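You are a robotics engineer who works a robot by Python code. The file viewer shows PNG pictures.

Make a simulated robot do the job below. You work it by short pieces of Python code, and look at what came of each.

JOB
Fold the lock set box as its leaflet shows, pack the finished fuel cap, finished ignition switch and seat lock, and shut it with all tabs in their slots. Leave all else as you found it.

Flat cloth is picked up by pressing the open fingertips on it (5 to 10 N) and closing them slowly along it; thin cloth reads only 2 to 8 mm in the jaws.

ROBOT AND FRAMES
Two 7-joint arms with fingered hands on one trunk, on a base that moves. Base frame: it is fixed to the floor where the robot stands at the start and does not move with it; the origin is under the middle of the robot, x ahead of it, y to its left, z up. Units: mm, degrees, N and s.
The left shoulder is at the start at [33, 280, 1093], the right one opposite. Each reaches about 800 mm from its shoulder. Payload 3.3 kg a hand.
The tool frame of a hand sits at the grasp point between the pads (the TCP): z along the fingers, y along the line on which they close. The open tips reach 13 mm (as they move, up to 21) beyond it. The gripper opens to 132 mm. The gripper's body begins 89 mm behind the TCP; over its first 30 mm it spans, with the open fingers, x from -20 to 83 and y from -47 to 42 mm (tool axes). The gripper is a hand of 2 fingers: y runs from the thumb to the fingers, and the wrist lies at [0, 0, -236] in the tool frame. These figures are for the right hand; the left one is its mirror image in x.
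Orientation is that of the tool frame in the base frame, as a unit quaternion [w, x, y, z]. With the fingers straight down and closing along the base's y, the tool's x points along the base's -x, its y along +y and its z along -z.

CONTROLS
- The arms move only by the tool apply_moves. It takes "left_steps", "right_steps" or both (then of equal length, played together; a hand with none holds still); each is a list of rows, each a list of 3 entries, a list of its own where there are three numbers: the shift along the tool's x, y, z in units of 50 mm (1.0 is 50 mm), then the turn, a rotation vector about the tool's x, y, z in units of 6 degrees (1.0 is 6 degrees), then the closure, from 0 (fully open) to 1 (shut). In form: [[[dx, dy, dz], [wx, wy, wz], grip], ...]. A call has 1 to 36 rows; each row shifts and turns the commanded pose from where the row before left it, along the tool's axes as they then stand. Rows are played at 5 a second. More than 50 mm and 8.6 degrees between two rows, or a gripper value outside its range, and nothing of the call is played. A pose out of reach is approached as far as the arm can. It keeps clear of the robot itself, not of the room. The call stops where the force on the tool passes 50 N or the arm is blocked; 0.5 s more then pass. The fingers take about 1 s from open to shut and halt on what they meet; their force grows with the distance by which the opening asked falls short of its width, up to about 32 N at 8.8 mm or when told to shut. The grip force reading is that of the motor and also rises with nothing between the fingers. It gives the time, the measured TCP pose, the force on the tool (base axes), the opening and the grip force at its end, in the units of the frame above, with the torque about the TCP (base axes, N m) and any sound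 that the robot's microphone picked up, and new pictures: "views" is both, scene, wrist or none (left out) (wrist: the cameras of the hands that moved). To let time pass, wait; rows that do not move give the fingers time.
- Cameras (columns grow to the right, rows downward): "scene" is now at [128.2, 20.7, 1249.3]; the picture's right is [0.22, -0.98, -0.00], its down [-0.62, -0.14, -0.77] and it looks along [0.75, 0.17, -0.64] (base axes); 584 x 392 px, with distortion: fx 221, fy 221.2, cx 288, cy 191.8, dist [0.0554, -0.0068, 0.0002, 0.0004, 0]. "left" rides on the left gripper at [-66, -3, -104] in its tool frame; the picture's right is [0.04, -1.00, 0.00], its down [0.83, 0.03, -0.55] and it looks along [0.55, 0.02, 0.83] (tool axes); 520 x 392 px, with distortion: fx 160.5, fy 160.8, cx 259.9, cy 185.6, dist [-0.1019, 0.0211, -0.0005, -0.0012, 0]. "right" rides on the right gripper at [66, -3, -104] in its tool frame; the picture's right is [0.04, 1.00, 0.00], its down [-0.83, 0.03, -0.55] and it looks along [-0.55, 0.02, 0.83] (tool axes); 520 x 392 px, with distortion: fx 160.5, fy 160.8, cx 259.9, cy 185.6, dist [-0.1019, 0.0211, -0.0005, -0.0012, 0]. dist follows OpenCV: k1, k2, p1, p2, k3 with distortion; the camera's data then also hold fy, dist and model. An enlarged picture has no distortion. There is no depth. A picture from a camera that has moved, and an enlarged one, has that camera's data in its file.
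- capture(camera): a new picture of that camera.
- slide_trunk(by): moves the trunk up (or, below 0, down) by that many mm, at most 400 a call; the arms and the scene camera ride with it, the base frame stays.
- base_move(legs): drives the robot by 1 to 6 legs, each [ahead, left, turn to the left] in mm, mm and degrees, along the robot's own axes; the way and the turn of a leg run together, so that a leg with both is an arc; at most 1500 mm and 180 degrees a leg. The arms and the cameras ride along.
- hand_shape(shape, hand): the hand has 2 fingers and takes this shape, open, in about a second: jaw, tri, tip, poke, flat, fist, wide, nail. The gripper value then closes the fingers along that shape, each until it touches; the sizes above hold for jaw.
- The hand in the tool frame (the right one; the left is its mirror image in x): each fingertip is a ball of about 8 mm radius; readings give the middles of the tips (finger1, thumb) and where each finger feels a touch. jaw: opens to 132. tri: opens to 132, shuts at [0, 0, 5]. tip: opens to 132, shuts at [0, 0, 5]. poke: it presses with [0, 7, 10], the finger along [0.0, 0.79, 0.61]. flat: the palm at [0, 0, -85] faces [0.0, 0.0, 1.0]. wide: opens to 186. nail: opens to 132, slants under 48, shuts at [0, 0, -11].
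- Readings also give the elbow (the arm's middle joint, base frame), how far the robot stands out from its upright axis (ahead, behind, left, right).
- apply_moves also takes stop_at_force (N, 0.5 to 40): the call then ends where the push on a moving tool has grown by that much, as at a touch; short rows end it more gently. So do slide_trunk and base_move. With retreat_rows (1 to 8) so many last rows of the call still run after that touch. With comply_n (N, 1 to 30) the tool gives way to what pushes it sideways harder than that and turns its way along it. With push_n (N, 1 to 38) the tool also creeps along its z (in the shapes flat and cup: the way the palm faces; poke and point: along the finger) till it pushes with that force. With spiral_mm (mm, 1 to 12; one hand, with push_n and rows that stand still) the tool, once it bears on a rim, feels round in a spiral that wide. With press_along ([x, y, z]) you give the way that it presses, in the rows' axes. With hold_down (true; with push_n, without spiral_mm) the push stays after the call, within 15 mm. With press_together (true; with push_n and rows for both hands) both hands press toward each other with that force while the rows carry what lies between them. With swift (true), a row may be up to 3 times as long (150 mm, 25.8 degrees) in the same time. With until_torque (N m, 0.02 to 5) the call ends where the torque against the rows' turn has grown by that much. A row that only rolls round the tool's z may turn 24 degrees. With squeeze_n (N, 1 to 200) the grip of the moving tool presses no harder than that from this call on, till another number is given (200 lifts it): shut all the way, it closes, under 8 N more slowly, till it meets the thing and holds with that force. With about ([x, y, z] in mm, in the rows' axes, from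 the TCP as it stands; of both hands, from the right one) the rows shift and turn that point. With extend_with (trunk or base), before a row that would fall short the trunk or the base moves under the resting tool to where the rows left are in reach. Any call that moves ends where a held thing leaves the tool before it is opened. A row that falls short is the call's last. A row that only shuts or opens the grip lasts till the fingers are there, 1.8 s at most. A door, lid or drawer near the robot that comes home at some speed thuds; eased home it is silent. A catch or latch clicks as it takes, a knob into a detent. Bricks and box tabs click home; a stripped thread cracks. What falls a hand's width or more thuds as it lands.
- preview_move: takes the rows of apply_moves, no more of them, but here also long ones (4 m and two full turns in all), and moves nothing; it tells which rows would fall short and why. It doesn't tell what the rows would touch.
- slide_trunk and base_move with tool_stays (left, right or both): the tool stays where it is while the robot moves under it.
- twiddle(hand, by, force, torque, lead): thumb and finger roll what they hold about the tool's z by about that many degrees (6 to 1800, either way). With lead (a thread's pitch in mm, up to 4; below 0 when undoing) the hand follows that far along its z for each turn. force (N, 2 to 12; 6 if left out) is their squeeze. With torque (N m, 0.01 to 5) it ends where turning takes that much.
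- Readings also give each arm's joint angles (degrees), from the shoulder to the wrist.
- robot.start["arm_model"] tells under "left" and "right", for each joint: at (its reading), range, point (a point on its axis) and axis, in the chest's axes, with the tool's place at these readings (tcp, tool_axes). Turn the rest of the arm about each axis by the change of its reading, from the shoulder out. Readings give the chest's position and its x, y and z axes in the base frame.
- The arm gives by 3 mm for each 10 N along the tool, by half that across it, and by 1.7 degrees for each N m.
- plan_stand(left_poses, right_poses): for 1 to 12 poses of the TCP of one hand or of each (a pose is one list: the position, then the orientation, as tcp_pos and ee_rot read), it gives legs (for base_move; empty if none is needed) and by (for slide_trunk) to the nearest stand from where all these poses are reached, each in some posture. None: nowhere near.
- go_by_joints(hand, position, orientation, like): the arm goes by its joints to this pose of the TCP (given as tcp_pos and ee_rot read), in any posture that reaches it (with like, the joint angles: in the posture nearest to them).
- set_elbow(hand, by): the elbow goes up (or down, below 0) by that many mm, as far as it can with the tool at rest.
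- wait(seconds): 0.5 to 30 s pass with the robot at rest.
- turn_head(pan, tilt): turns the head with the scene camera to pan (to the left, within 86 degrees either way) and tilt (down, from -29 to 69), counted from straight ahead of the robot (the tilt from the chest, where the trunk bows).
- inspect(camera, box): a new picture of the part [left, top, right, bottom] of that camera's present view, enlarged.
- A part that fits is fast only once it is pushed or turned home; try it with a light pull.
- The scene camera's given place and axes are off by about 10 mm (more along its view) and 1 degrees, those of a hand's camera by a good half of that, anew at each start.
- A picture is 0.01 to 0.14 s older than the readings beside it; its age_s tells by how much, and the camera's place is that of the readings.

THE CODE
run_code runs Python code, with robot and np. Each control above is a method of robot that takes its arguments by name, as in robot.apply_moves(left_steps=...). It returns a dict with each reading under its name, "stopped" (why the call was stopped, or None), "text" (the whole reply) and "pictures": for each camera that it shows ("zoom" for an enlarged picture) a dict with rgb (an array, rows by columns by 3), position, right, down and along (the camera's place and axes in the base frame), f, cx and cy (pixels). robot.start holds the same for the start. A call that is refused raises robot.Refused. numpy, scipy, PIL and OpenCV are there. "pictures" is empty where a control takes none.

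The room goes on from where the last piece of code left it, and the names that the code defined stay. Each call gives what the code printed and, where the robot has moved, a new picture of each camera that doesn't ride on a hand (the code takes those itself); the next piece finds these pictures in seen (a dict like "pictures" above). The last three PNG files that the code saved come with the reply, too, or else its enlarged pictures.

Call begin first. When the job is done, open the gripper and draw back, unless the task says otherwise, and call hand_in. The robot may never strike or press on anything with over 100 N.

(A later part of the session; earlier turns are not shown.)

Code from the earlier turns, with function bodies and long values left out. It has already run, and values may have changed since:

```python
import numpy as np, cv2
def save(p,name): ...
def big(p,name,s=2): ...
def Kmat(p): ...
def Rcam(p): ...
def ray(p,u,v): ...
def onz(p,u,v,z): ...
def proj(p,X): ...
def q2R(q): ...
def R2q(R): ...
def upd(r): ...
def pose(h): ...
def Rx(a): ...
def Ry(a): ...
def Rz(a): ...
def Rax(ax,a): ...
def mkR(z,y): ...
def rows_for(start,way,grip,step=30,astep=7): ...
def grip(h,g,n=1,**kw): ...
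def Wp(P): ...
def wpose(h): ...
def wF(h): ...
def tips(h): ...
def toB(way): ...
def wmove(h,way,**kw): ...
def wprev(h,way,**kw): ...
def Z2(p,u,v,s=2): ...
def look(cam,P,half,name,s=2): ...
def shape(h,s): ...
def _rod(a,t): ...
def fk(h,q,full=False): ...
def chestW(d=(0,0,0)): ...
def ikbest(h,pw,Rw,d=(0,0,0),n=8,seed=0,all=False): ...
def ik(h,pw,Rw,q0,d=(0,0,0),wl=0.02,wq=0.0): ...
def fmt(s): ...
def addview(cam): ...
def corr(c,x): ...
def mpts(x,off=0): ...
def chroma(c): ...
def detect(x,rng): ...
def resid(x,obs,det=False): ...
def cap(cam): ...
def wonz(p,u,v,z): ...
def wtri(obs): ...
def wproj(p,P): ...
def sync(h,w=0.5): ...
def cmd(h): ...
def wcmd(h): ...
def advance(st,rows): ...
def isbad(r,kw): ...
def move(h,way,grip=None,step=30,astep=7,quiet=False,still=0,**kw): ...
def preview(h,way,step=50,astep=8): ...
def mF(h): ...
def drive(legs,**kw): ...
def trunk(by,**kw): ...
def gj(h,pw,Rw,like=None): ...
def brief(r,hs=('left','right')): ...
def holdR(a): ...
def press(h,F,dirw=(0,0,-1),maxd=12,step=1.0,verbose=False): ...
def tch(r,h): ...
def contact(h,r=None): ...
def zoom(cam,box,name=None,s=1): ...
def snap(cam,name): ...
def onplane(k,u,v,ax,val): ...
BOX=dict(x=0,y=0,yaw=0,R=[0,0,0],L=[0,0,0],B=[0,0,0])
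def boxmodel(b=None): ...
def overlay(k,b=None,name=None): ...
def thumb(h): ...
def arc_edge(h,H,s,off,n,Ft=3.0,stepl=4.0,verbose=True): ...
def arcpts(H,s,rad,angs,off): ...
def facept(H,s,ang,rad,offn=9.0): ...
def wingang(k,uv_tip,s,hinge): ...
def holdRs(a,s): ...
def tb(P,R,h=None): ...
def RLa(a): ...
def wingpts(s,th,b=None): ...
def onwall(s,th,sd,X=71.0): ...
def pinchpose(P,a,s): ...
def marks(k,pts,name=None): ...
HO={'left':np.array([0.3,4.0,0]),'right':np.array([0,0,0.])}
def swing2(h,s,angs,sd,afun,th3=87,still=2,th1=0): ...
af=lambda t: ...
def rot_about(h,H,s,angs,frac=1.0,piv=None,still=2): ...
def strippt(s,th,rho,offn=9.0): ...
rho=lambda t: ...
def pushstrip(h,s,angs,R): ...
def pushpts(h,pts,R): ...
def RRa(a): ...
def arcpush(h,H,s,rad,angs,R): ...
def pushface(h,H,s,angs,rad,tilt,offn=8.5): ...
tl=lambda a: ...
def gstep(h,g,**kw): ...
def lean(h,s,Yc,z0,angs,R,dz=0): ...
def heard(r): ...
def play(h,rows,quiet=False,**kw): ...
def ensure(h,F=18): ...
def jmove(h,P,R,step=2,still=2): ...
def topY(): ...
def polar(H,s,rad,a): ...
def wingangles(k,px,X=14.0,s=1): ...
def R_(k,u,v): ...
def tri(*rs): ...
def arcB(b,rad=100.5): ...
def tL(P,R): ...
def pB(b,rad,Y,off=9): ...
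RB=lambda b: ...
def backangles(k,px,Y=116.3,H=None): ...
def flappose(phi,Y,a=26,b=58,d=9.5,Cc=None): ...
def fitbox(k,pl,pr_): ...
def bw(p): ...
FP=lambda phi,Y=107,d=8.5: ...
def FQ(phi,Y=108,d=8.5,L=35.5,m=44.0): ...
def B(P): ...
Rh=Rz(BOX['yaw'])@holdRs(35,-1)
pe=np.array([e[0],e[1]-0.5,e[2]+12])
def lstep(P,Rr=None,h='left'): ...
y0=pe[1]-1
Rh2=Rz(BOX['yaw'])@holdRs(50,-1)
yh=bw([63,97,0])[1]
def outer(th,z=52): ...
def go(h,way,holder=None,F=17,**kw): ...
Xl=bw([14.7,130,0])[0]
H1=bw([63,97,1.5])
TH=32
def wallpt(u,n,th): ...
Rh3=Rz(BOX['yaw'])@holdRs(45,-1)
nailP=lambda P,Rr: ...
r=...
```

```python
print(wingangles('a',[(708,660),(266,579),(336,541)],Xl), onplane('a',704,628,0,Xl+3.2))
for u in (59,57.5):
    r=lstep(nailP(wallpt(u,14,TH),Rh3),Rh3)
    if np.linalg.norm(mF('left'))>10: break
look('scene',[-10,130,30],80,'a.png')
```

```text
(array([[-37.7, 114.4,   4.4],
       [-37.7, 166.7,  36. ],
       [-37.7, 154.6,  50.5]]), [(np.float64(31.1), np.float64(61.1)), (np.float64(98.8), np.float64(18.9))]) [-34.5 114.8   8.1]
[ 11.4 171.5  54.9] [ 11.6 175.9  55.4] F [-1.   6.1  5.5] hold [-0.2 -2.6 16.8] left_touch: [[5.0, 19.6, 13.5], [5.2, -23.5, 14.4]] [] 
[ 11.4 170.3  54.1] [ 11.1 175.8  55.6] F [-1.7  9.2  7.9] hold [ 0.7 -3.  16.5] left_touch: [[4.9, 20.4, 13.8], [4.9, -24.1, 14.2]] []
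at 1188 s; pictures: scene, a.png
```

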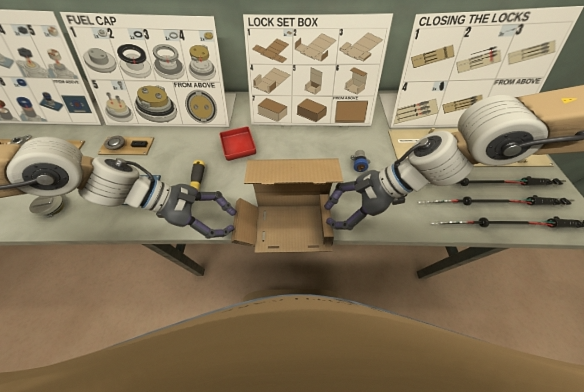

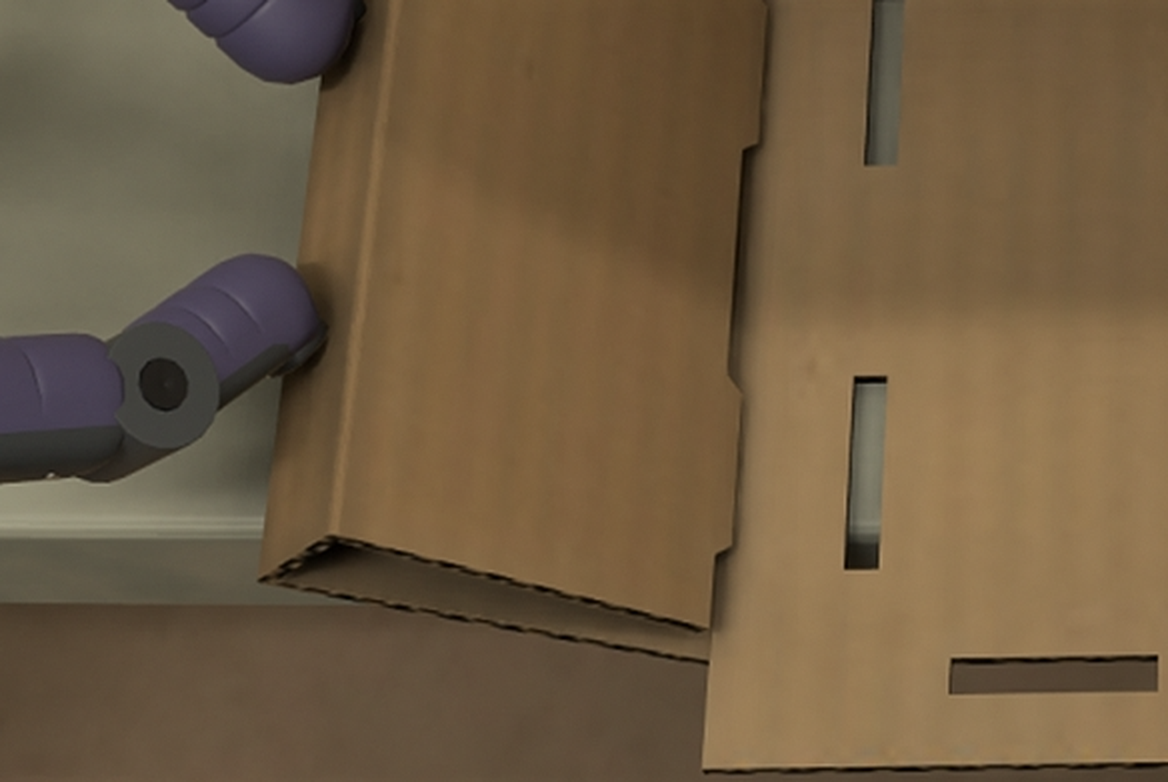

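```python
r=lstep(nailP(wallpt(60.5,14,TH),Rh3),Rh3)
for th in (27,22,17,12):
    r=lstep(nailP(wallpt(60,14,th),Rh3),Rh3)
look('scene',[-10,130,30],80,'a.png')
look('left',[10,150,20],70,'b.png')
```

```text
[ 11.4 172.8  55.7] [ 11.1 175.9  55.2] F [-0.3  2.4  3.2] hold [-0.2 -2.  16.8] left_touch: [[5.2, 21.1, 14.2], [5.0, -25.9, 14.0]] [] 
[ 11.4 176.   51.5] [ 10.4 178.9  52.7] F [-0.1  2.5  4. ] hold [ 0.1 -1.5 16.6] left_touch: [[4.9, 20.3, 14.3], -] [] 
[ 11.4 179.3  47.2] [ 10.  181.9  49.9] F [-0.6  3.8  5. ] hold [ 0.1 -2.1 16.6] left_touch: [[5.2, 19.5, 14.4], [5.2, -23.6, 14.6]] [] 
[ 11.4 182.2  42.7] [ 10.4 184.9  43.6] F [-1.4  4.7  4.9] hold [-0.  -2.3 16.4] left_touch: [[4.8, 20.4, 14.2], [5.0, -25.8, 14.3]] [] 
[ 11.4 184.7  37.9] [ 11.8 188.6  38.9] F [-0.3  4.1  3.6] hold [ 0.  -2.  16.1] left_touch: [[5.5, 20.4, 14.1], [5.3, -25.2, 14.3]] []
at 1194 s; pictures: scene, a.png, b.png
```

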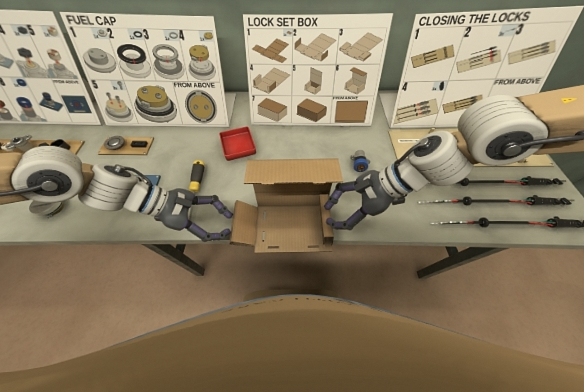

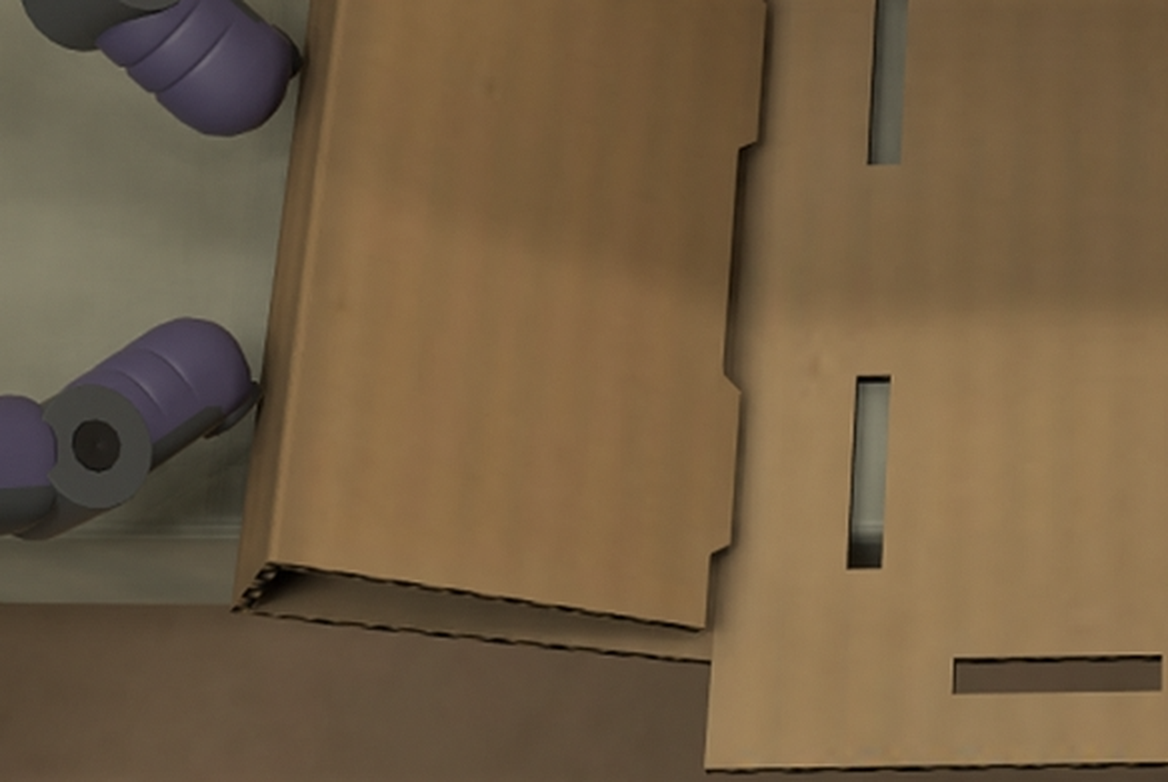

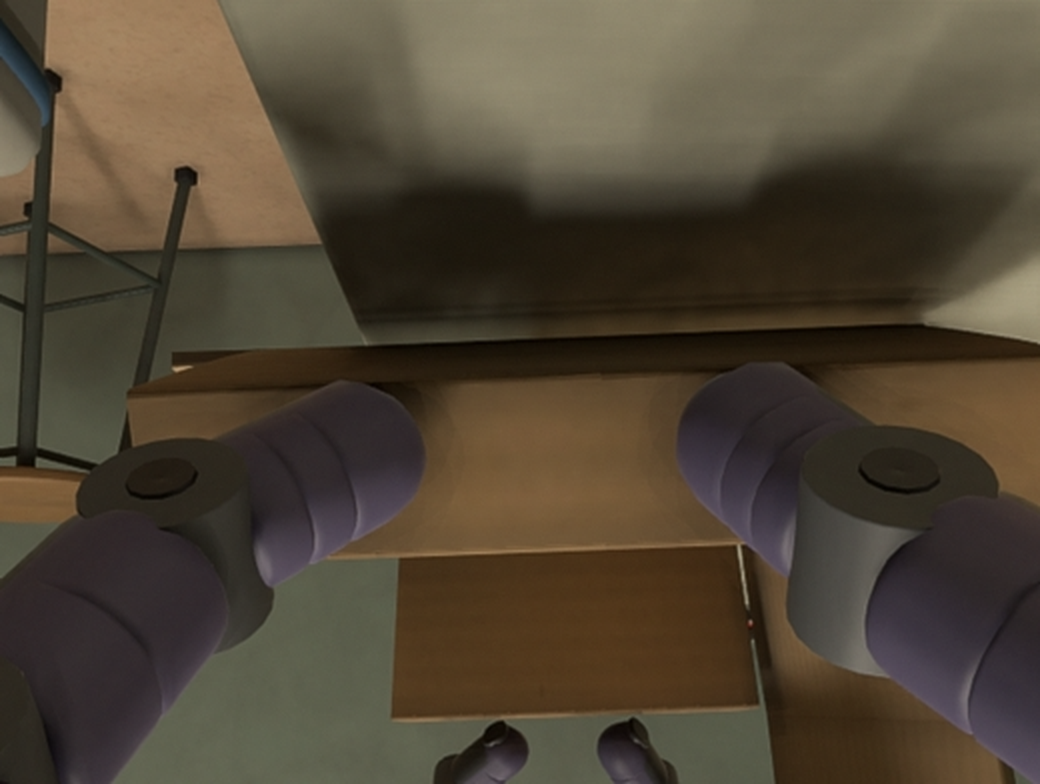

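```python
print(wingangles('a',[(710,661),(238,609),(276,568)],Xl), onplane('a',703,628,0,Xl+3.2))
TH=16
r=go('left',[(nailP(wallpt(67,12,TH),Rh3),Rh3),(nailP(wallpt(67,16.5,TH),Rh3),Rh3)],holder='right',step=3)
for u in (63,60,58,56.5,55):
    r=lstep(nailP(wallpt(u,16,TH),Rh3),Rh3)
    if np.linalg.norm(mF('left'))>9: break
look('scene',[-10,130,30],80,'a.png')
look('left',[10,150,20],70,'b.png')
```

```text
(array([[-37.7, 114.2,   4.7],
       [-37.7, 172.8,  24.7],
       [-37.7, 164.2,  40.7]]), [(np.float64(18.8), np.float64(62.0)), (np.float64(99.4), np.float64(18.2))]) [-34.5 114.9   8.6]
[ 11.4 185.1  44.5] [ 11.7 186.9  46.1] F [-0.1  2.   1.5] hold [-0.2 -1.8 16.7] left_touch: [[6.0, 19.4, 13.0], [5.2, -24.6, 13.9]] [] 
[ 11.4 182.2  43.7] [  9.8 186.4  45. ] F [0.6 3.6 2.6] hold [-0.3 -1.8 16.6] left_touch: [[5.8, 18.9, 13.3], [5.3, -25.0, 15.0]] [] 
[ 11.4 180.3  43.1] [ 10.1 186.2  45.1] F [-0.   7.3  3.9] hold [-0.1 -2.8 16.2] left_touch: [[4.8, 20.6, 13.8], [4.7, -24.0, 14.0]] [] 
[ 11.4 178.8  42.7] [ 10.2 186.   45.4] F [-1.6 10.5  5.9] hold [ 0.5 -3.  16.4] left_touch: [[5.4, 21.6, 12.9], [4.5, -23.1, 13.9]] []
at 1200 s; pictures: scene, a.png, b.png
```

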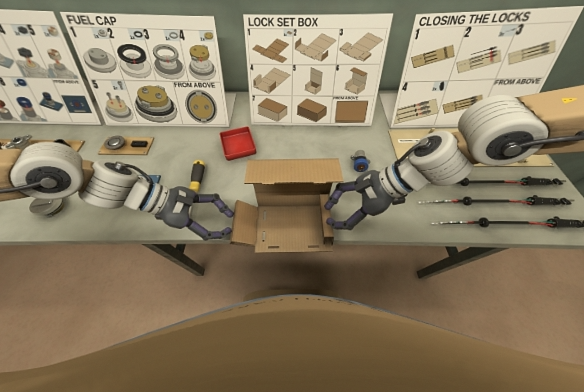

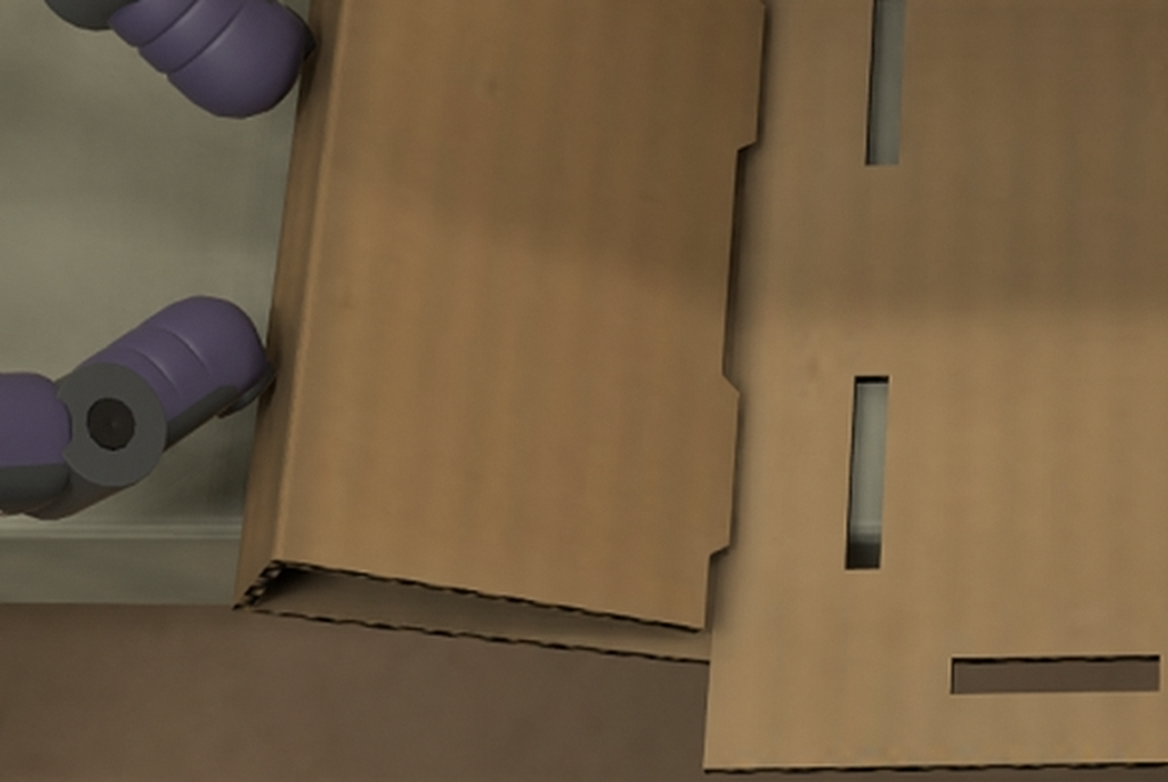

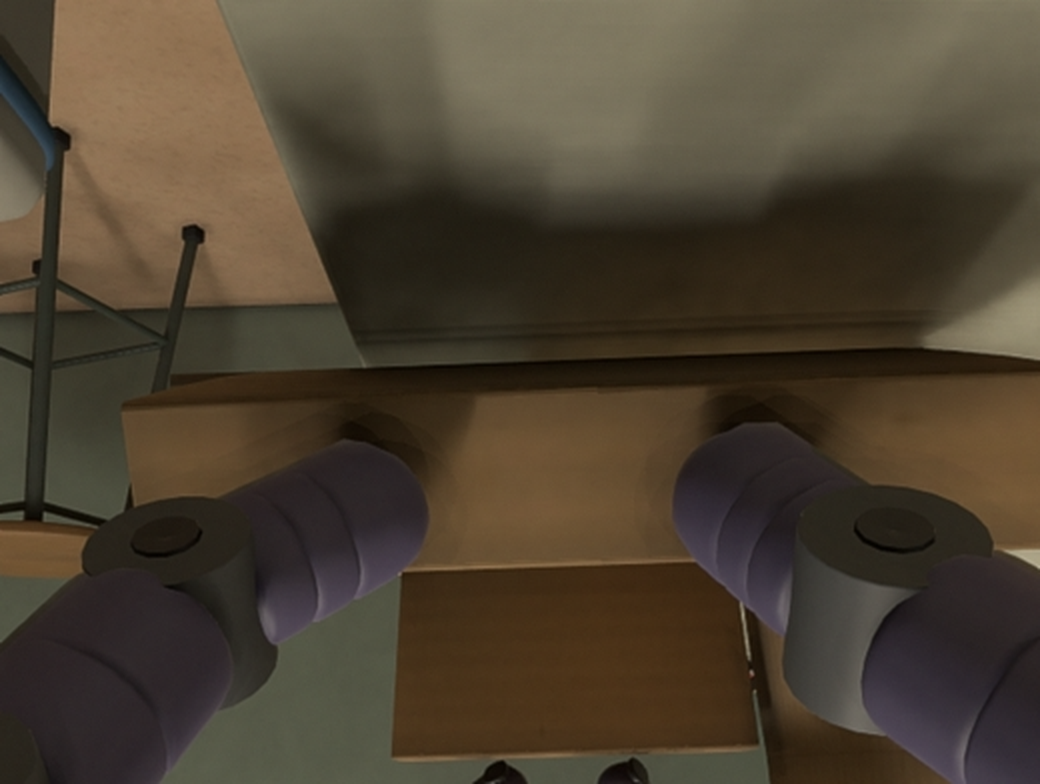

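```python
r=lstep(nailP(wallpt(60.5,16,TH),Rh3),Rh3)
r=upd(robot.wait(seconds=25)); print(mF('left'))
r=go('left',[(nailP(wallpt(66,16,TH),Rh3),Rh3),(nailP(wallpt(80,16,TH),Rh3),Rh3),(nailP(wallpt(95,20,TH)+[0,0,20],Rh3),Rh3)],holder='right',step=4)
r=upd(robot.wait(seconds=2))
look('scene',[-10,130,30],80,'a.png')
```

```text
[ 11.4 182.7  43.8] [ 10.8 185.5  45. ] F [-0.2  2.   2. ] hold [-0.3 -1.7 16.7] left_touch: [[4.0, 19.8, 14.9], [4.5, -24.7, 13.8]] [] 
[-0.3  2.3  1.5]
at 1232 s; pictures: scene, a.png
```

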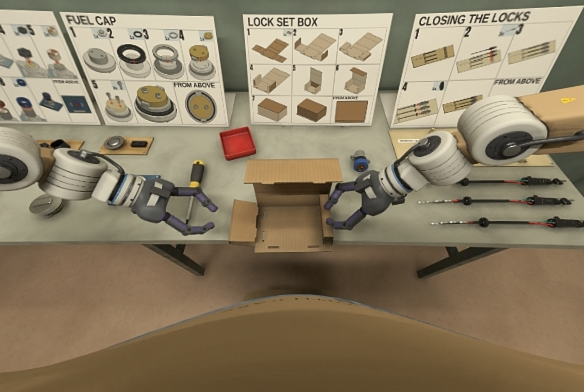

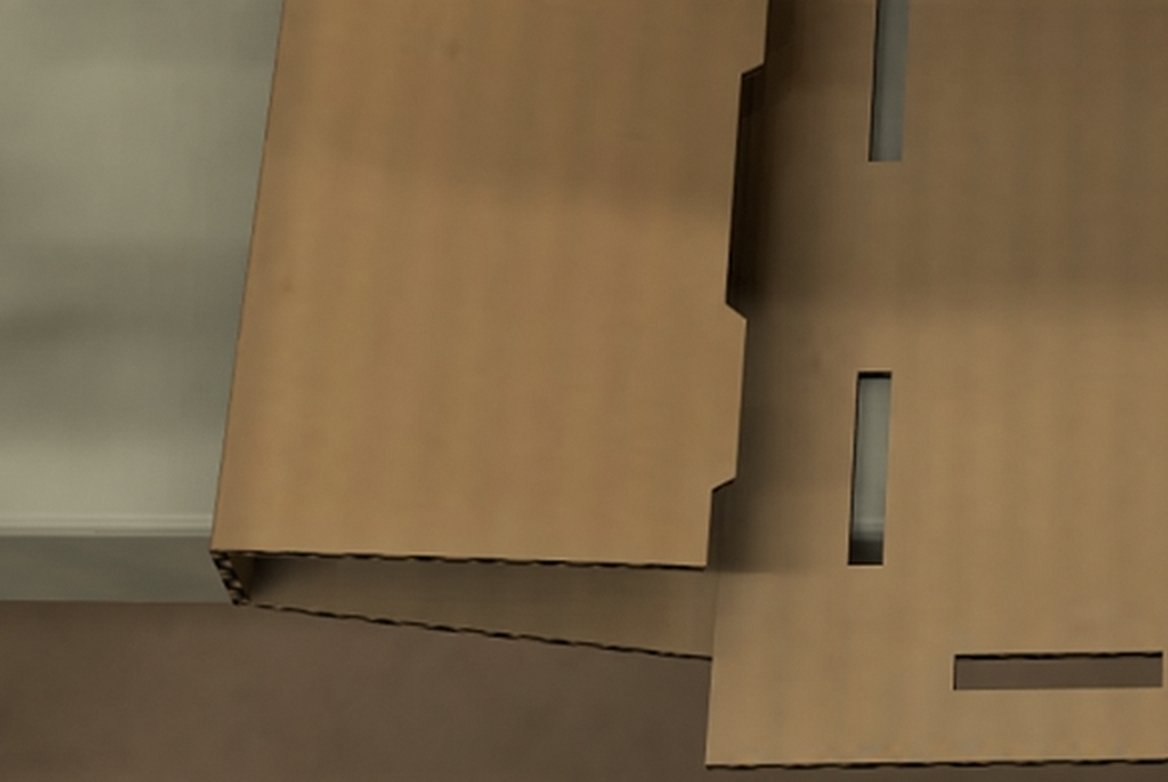

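```python
print(wingangles('a',[(711,658),(241,602),(218,553)],Xl), onplane('a',706,568,0,Xl+3.2))
R=RLa(14)
r=go('left',[([12,235,110],RLa(30))],holder='right')
shape('left','poke'); ensure('right',17)
H1=bw([63,97,1.5])
r=go('left',[tb(polar(H1,1,95,35)+HO['left'],R),tb(polar(H1,1,80,28)+HO['left'],R)],holder='right')
for rad in (74,71,69,67.5):
    r=wmove('left',[tb(polar(H1,1,rad,28)+HO['left'],R)],still=2,quiet=True,step=3); print(rad,thumb('left'),mF('left'),tch(r,'left'),r['stopped'])
    if np.linalg.norm(mF('left'))>3.5: break
look('scene',[-10,130,30],80,'a.png')
```

```text
(array([[-37.7, 114. ,   5.2],
       [-37.7, 172. ,  26.8],
       [-37.7, 170.5,  45.6]]), [(np.float64(20.4), np.float64(61.8)), (np.float64(74.2), np.float64(18.8))]) [-34.5 111.3  31.9]
74 [ 12.2 184.8  36.6] [0.4 0.  0.1]  None
71 [ 11.3 184.1  34.4] [-0.1  2.2  1.5] left_touch: [-, [0.1, 6.9, 7.5]] None
69 [ 12.2 182.9  33.4] [-0.1  3.4  1.3] left_touch: [-, [0.5, 4.8, 6.8]] None
at 1242 s; pictures: scene, a.png
```

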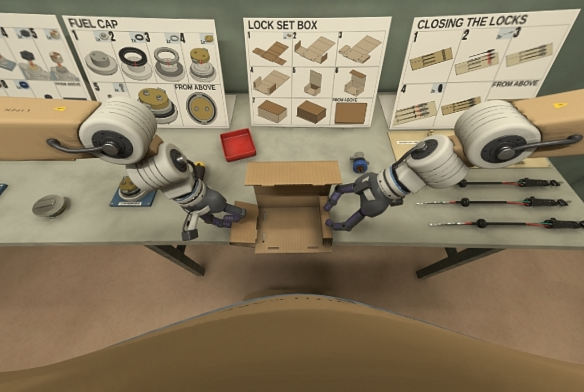

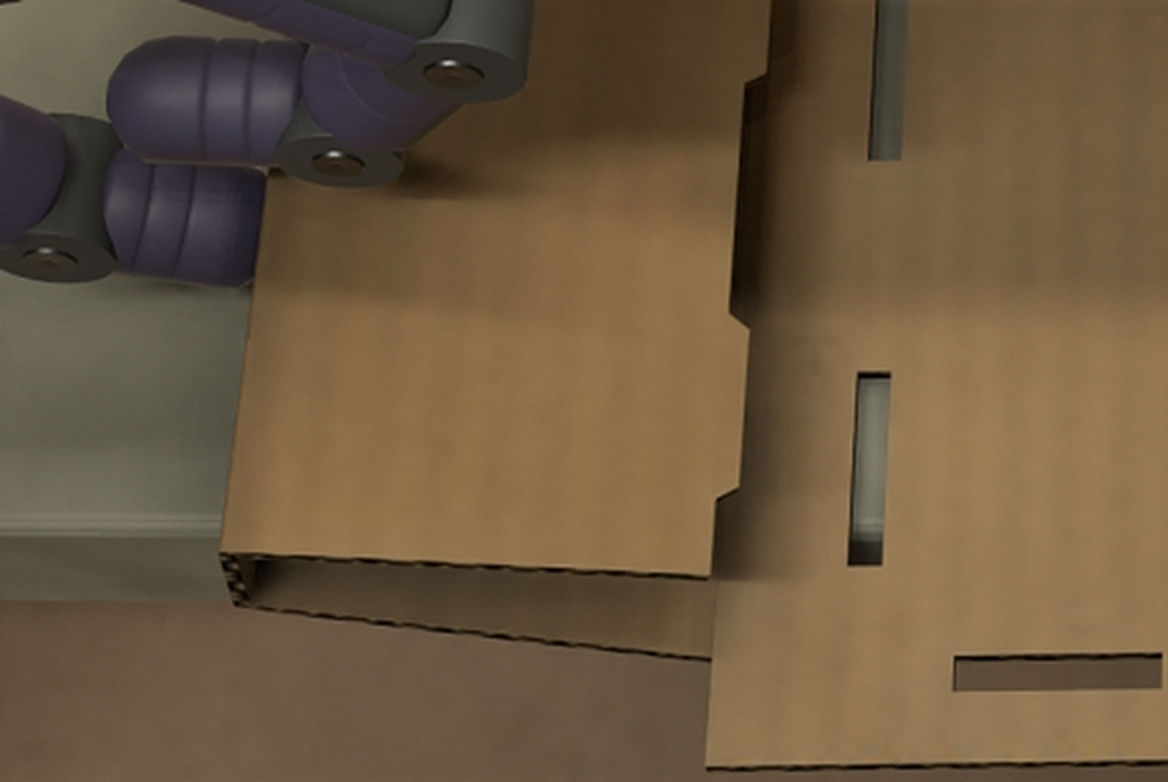

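```python
r=arcpush('left',H1,1,68.3,[30,34,38,42,46,50,54,57],R); print(r['stopped'])
r=go('left',[tb(polar(H1,1,74,55)+HO['left'],R),tb(polar(H1,1,84,50)+HO['left'],R),tb(polar(H1,1,92,35)+HO['left'],RLa(26)),tb(polar(H1,1,80,22)+HO['left'],RLa(40))],holder='right',step=8)
look('scene',[-10,130,30],90,'a.png')
```

```text
57 [ 12.2 158.1  59.6] F [0.3 5.  4.5] hold [-0.1 -1.2 16.4] left_touch: [-, [0.9, 4.5, 9.9]]
None
at 1249 s; pictures: scene, a.png
```

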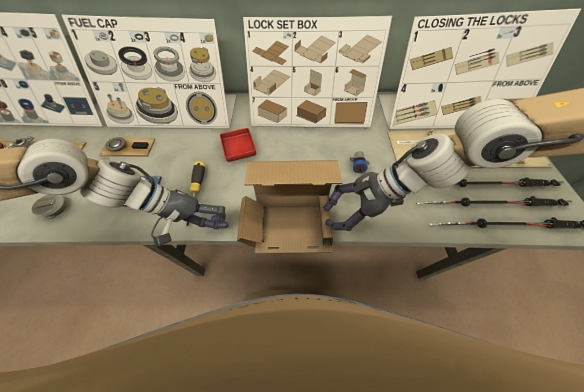

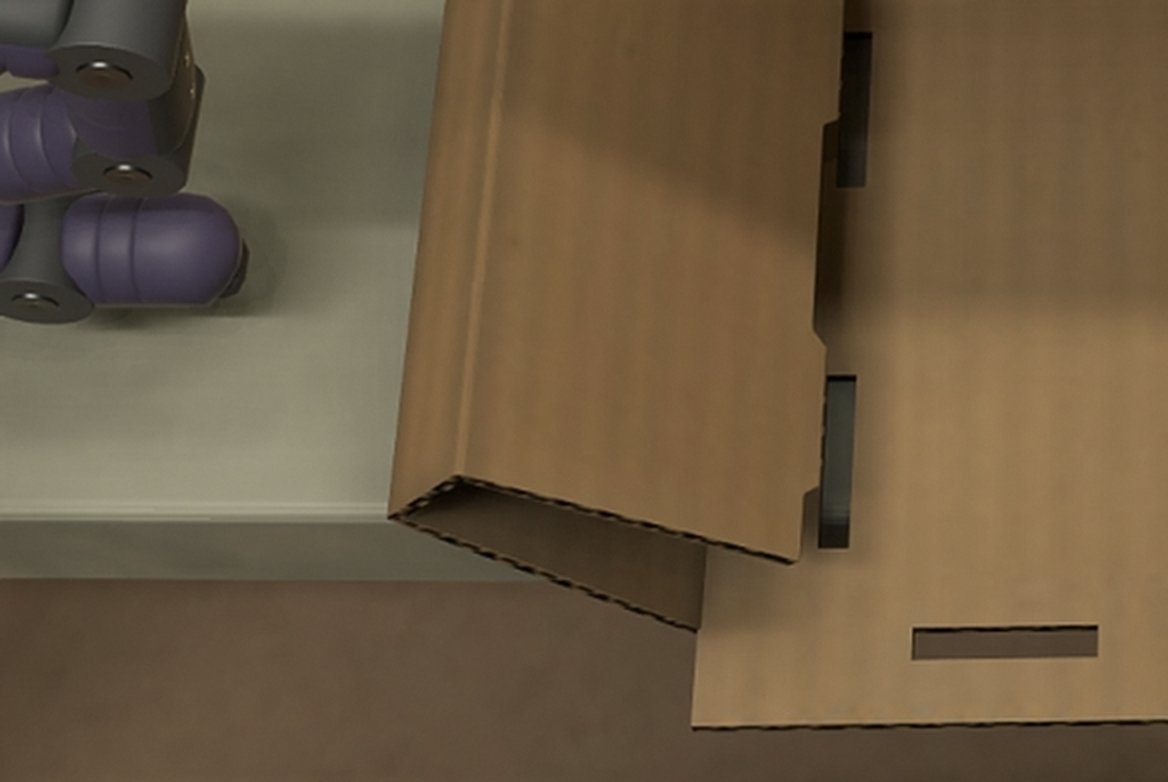

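```python
t42=lambda a:42
r=pushface('left',H1,1,[40,48,55,62,69,76,82,87,91],46,t42); print(r['stopped'],heard(r))
r=go('left',[tb(facept(H1,1,80,46,8.5)+HO['left'],RLa(42)),tb([12,185,70],RLa(42)),tb([12,200,120],RLa(35))],holder='right')
BOX['L']=[91,74,95]
look('scene',[-10,90,30],70,'a.png'); overlay('a')
```

```text
91 [ 10.4 128.3  46.5] F [ 0.8  3.5 -1.4] hold [ 0.5 -2.5 16. ] left_touch: [-, [4.4, 2.6, 13.8]]
None []
at 1254 s; pictures: scene, a.png
```

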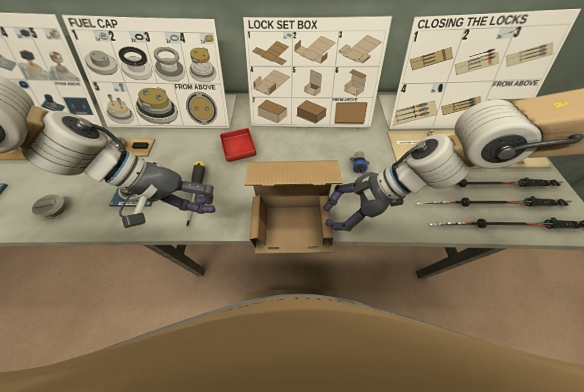

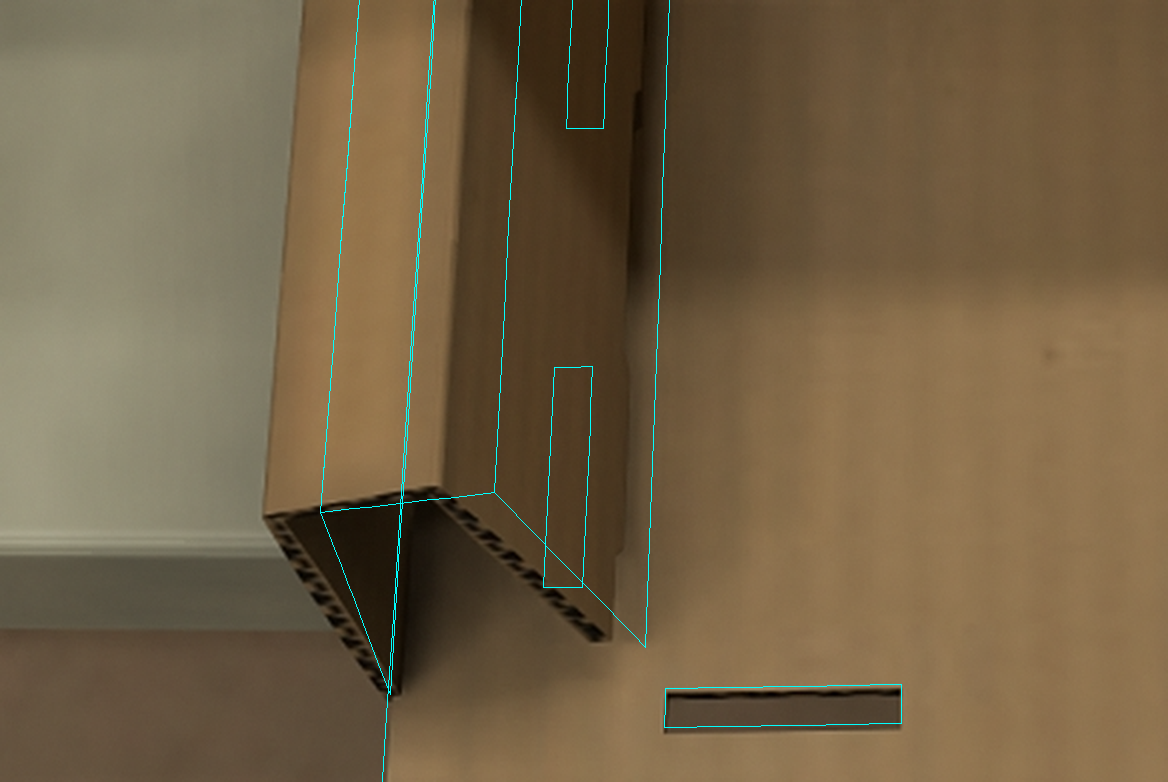

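```python
r=go('left',[tb([12,185,70],RLa(42)),tb(facept(H1,1,80,46,8.5)+HO['left'],RLa(42))],holder='right')
r=pushface('left',H1,1,[88,92,96.5],46,t42); print(r['stopped'],heard(r))
r=go('left',[tb(facept(H1,1,80,46,8.5)+HO['left'],RLa(42)),tb([12,185,70],RLa(42)),tb([12,200,120],RLa(35))],holder='right')
BOX['L']=[92,76,98]
look('scene',[-10,90,30],70,'b.png'); overlay('b')
shape('left','jaw'); r=grip('left',0.8,n=3,quiet=True); ensure('right',17)
r=go('left',[([12,150,120],Rh)],holder='right')
```

```text
96.5 [ 10.6 125.4  48.8] F [-0.3  3.4  0.9] hold [-0.2 -0.8 16.1] left_touch: [-, [4.6, 0.0, 15.2]]
None []
at 1267 s; pictures: scene, b.png
```

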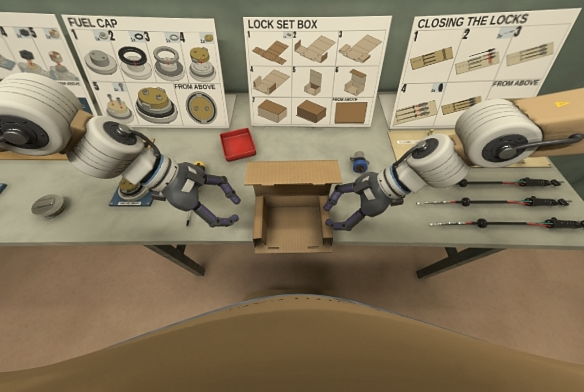

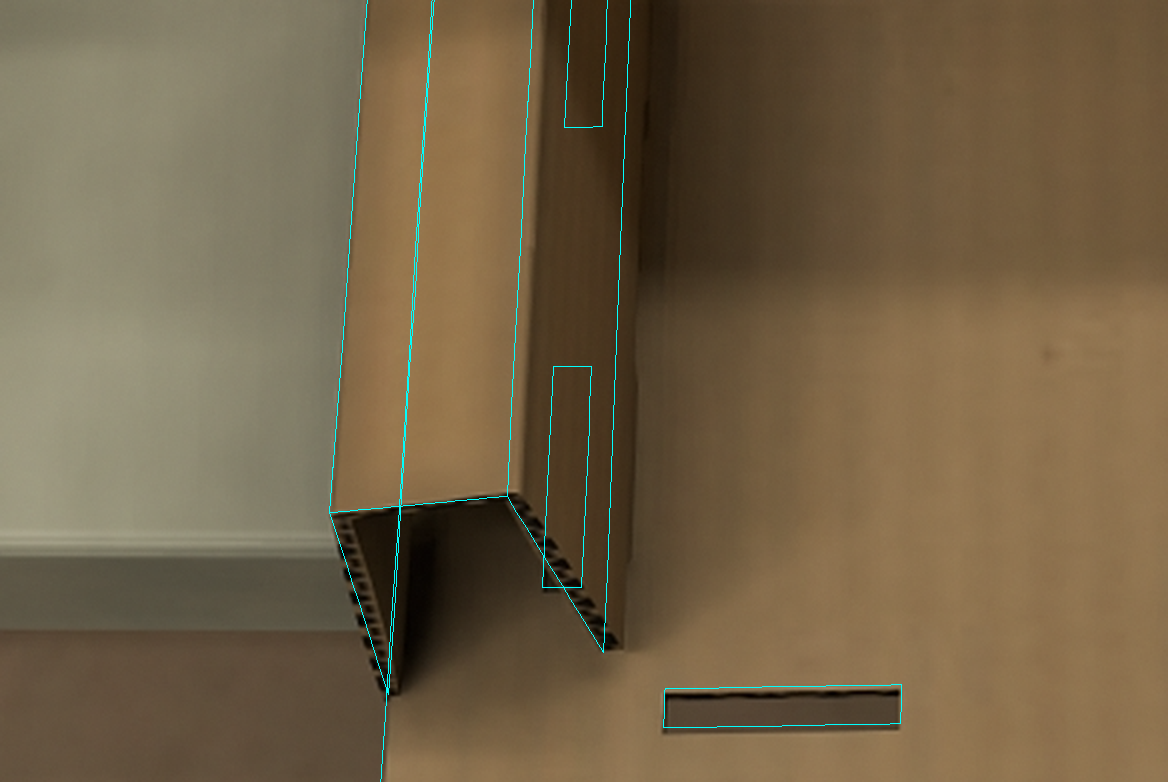

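```python
nailC=lambda P,Rr,h='left': np.array(P)+HO[h]-Rr@np.array([-5 if h=='left' else 5,0,14.5])
pc=nailC(bw([63,79.5,0]),Rh); print(pc)
r=go('left',[(pc+[0,0,85],Rh),(pc+[0,0,72],Rh)],holder='right',step=8)
for z in (68.5,67,65.8,64.8,64,63.2):
    r=lstep(pc+[0,0,z])
    if heard(r) or mF('left')[2]>6: break
BOX['L']=[93,87,93]
look('scene',[-10,90,30],70,'a.png'); overlay('a')
```

```text
[ 12.  105.4  14.7]
[ 12.  105.4  83.2] [ 12.2 107.2  83.9] F [ 0.4 -0.6  0.5] hold [ 0.3  0.1 15.5] left_touch: [[-4.8, 20.6, 15.1], -] [] 
[ 12.  105.4  81.7] [ 11.4 106.7  82.8] F [0.1 0.6 1.5] hold [-0.1  0.5 14.8] left_touch: [[-5.3, 20.4, 14.3], -] [] 
[ 12.  105.4  80.5] [ 10.8 107.1  82.1] F [ 0.2 -1.   1.9] hold [-0.1  1.1 14.9] left_touch: [[-4.4, 19.2, 14.3], -] [] 
[ 12.  105.4  79.5] [ 11.1 106.9  81.8] F [-0.2  1.4  5.7] hold [-0.3 -0.1 16.4] left_touch: [[-5.4, 21.1, 14.0], [-5.0, -23.8, 14.3]] [] 
[ 12.  105.4  78.7] [ 12.5 106.   81.1] F [-1.3  0.3  9. ] hold [ 1.1  0.4 15.2] left_touch: [[-5.2, 20.8, 14.0], [-5.4, -23.7, 14.4]] []
at 1275 s; pictures: scene, a.png
```

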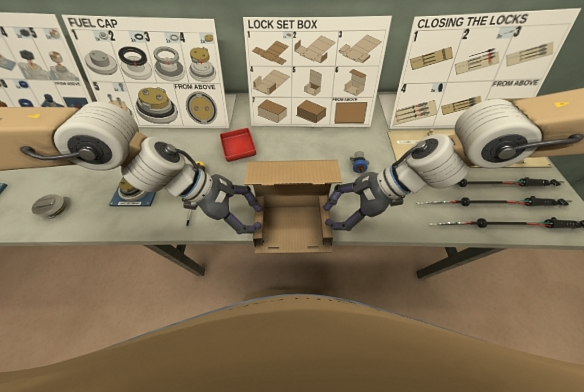

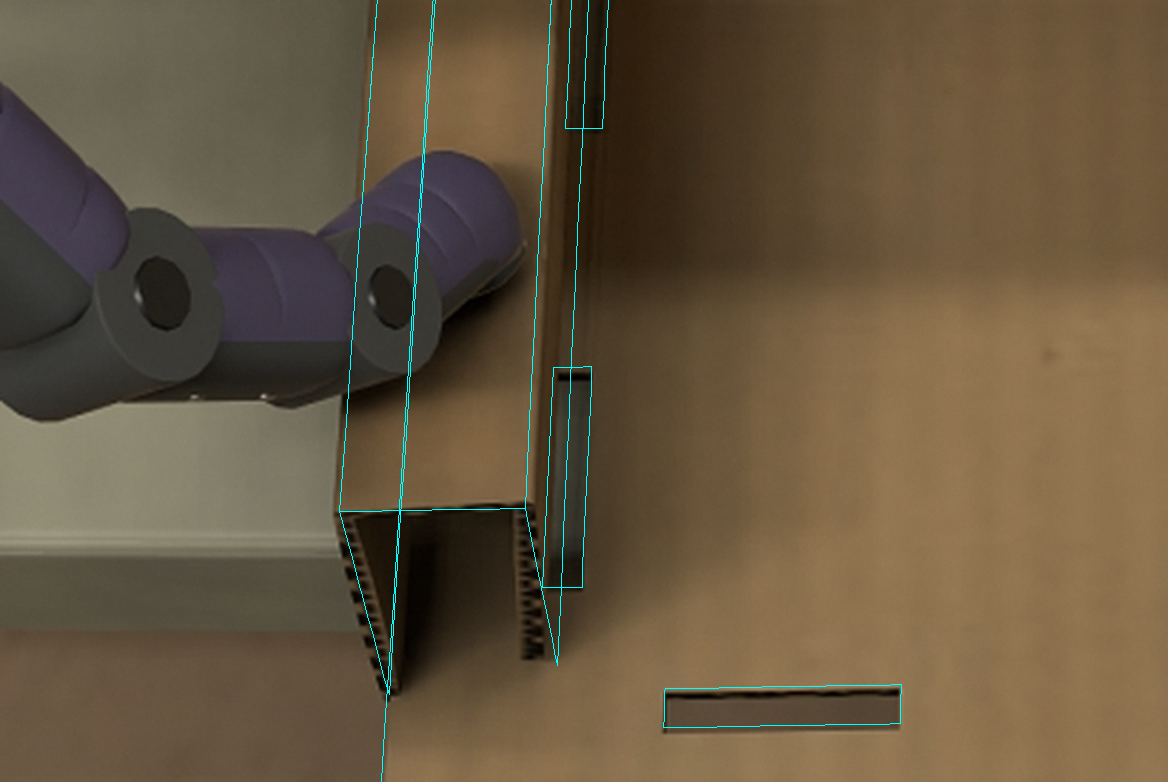

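```python
for dy,z in ((-2.5,64),(-5,64),(-6.5,64),(-5.5,65.5),(-5,67.5)):
    r=lstep(pc+[0,dy,z])
    if heard(r): break
BOX['L']=[97,79,101]
look('scene',[-10,90,30],70,'a.png'); overlay('a')
```

```text
[ 12.  102.9  78.7] [ 12.5 103.5  80.8] F [-1.3  0.8  8.8] hold [ 0.5  0.5 15.3] left_touch: [[-5.2, 20.3, 14.7], [-4.0, -25.5, 14.1]] [] 
[ 12.  100.4  78.7] [ 12.2 103.1  81.1] F [0.  0.8 4.2] hold [ 0.6  0.3 15.3] left_touch: [[-5.2, 17.7, 13.8], [-4.8, -22.1, 14.5]] [] 
[12.  98.9 78.7] [ 11.7 100.3  82.2] F [-1.8  0.4  6.9] hold [-0.1  0.9 14.6] left_touch: [[-5.5, 21.8, 14.9], [-5.6, -25.9, 14.6]] [] 
[12.  99.9 80.2] [ 11.8 102.4  81.5] F [-0.1 -0.7  3.1] hold [-0.2  0.5 15.9] left_touch: [-, [-4.7, -26.3, 15.0]] [] 
[ 12.  100.4  82.2] [ 13.3 102.3  82.1] F [-0.1  0.   0.2] hold [ 0.3  0.4 15.7]  []
at 1280 s; pictures: scene, a.png
```

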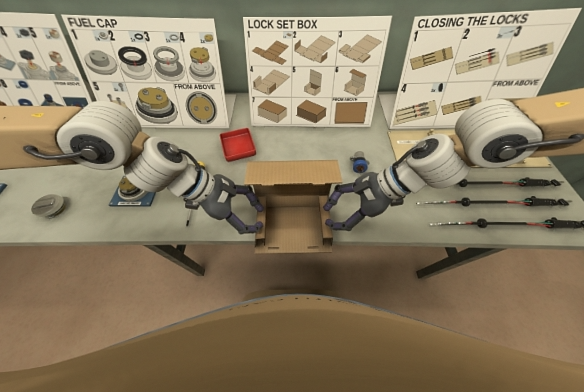

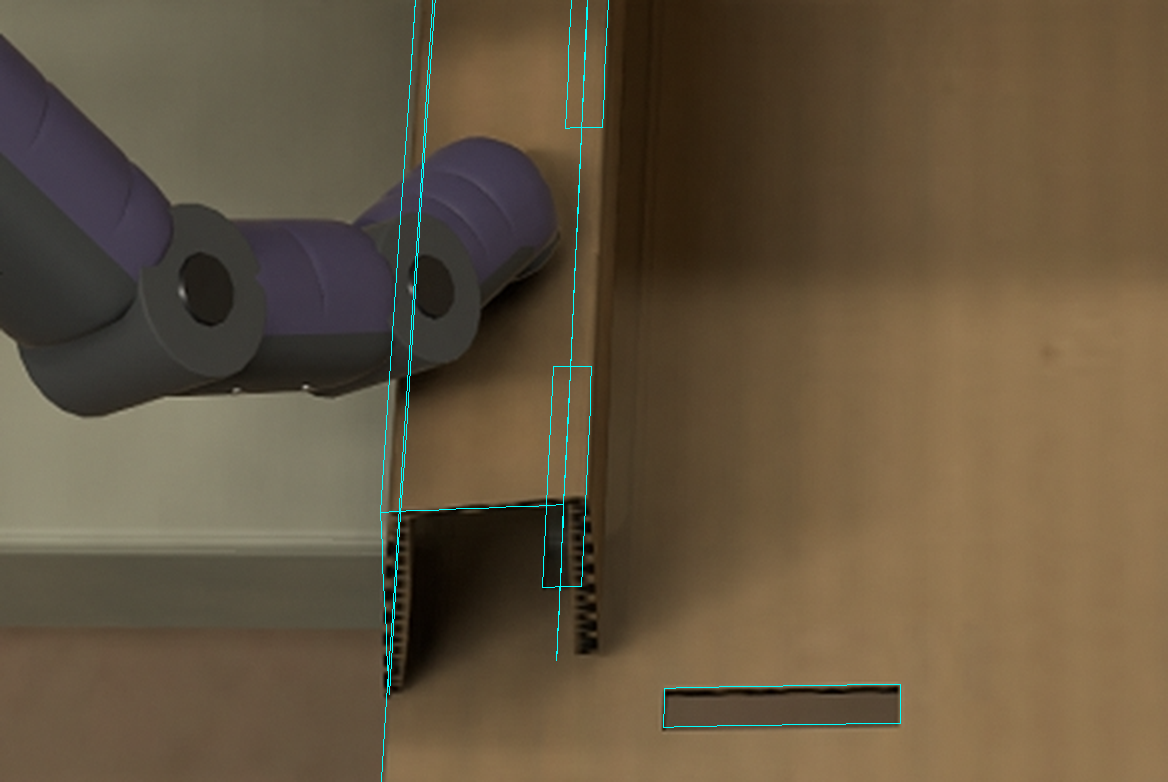

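```python
for dy,z in ((-5.5,66),(-5.5,65),(-5.5,64.2),(-5.5,63.4),(-5.5,62.6),(-5.5,61.8)):
    r=lstep(pc+[0,dy,z])
    if heard(r) or mF('left')[2]>7: break
BOX['L']=[98,82,98]
look('scene',[-10,90,30],70,'a.png'); overlay('a')
```

```text
[12.  99.9 80.7] [ 12.6 101.2  82.6] F [-0.4  0.1  0.9] hold [ 0.3  0.4 15.3] left_touch: [[-4.9, 20.1, 13.7], -] [] 
[12.  99.9 79.7] [ 12.7 101.5  82.1] F [ 0.5 -0.5  2.1] hold [-0.1  0.2 15.3] left_touch: [[-5.7, 19.5, 14.2], [-4.7, -24.3, 15.0]] [] 
[12.  99.9 78.9] [ 12.8 102.1  80.3] F [ 0.3 -0.3  4. ] hold [ 0.4  0.4 15.9] left_touch: [[-4.5, 19.9, 13.8], [-5.3, -24.4, 13.2]] [] 
[12.  99.9 78.1] [ 12.5 101.9  80.2] F [0.4 0.8 5.4] hold [ 0.5  0.2 15.1] left_touch: [[-4.7, 21.6, 13.6], [-5.7, -23.9, 14.2]] [] 
[12.  99.9 77.3] [ 12.4 101.8  80.2] F [-0.4  0.5  7.2] hold [ 0.2  0.4 15.4] left_touch: [[-5.1, 20.7, 14.0], [-5.6, -24.6, 14.0]] []
at 1284 s; pictures: scene, a.png
```

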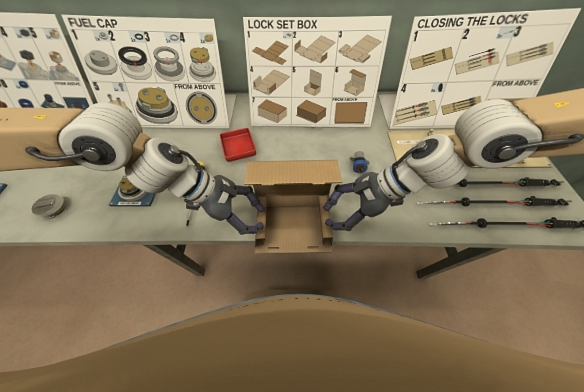

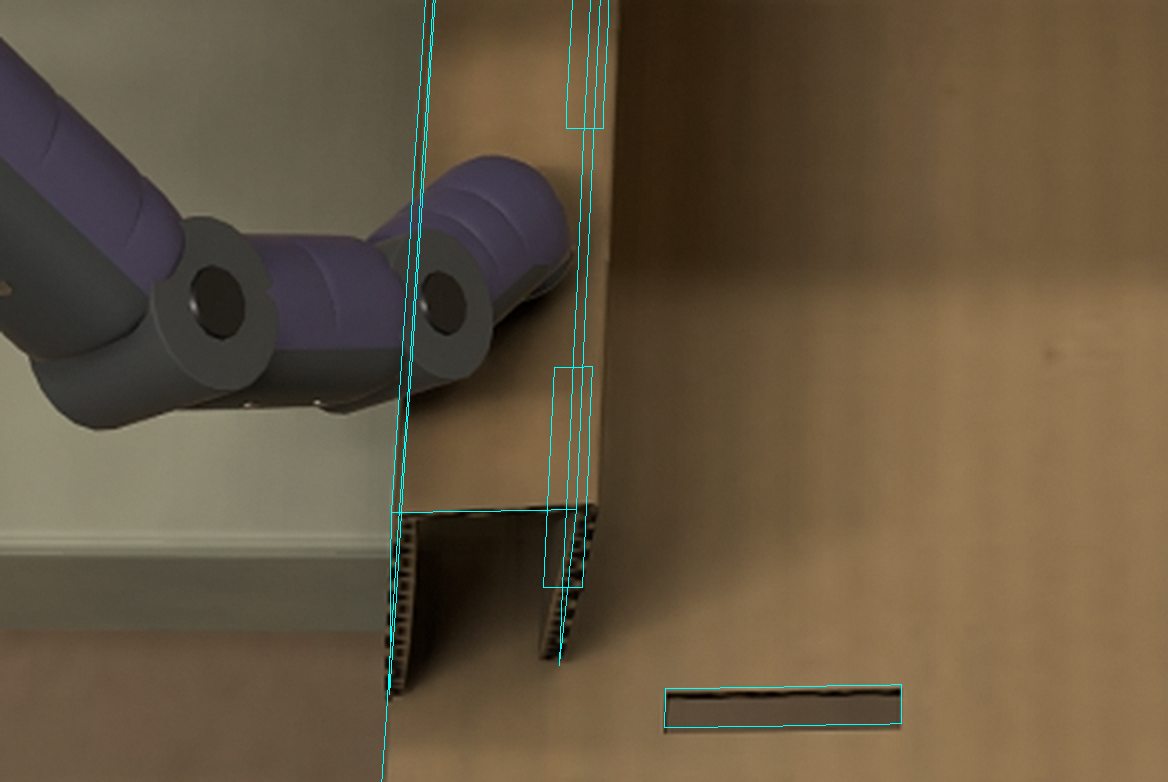

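```python
for dy,z in ((-7.3,62.8),(-7,65),(-7,67)):
    r=lstep(pc+[0,dy,z])
    if heard(r): break
look('scene',[-10,90,30],70,'b.png'); overlay('b')
if not heard(r):
  for dy,z in ((-7,65.3),(-7,64.3),(-7,63.3),(-7,62.4),(-7,61.6)):
    r=lstep(pc+[0,dy,z])
    if heard(r) or mF('left')[2]>7: break
look('scene',[-10,90,30],70,'a.png'); overlay('a')
```

```text
[12.  98.1 77.5] [ 11.  100.   80.9] F [-0.4  0.6  6.5] hold [ 0.6  0.5 16. ] left_touch: [[-5.1, 20.3, 14.1], [-5.4, -24.3, 15.0]] [] 
[12.  98.4 79.7] [ 12.1 100.8  81.1] F [-0.1  0.2  1.9] hold [-0.1  0.4 15.5] left_touch: [[-5.0, 21.2, 14.8], -] [] 
[12.  98.4 81.7] [ 11.8 101.7  80.7] F [ 0.1  0.1 -0.2] hold [ 0.2 -0.2 15.8]  [] 
[12.  98.4 80. ] [10.9 99.3 80.7] F [-0.3 -0.   0.6] hold [-0.   0.4 15.2] left_touch: [[-4.8, 20.8, 14.5], -] [] 
[12.  98.4 79. ] [11.3 99.7 81. ] F [ 0.7 -0.4  1.9] hold [ 0.1  0.5 15.4] left_touch: [[-5.3, 20.8, 14.1], [-4.5, -23.4, 13.5]] [] 
  >> ['heard: click, click']
[12.  98.4 78. ] [11.5 99.7 80.6] F [ 0.7 -0.6  5.1] hold [ 0.5  0.7 15. ] left_touch: [[-4.7, 21.1, 13.8], [-4.8, -24.1, 14.9]] ['heard: click, click']
at 1289 s; pictures: scene, b.png, a.png
```

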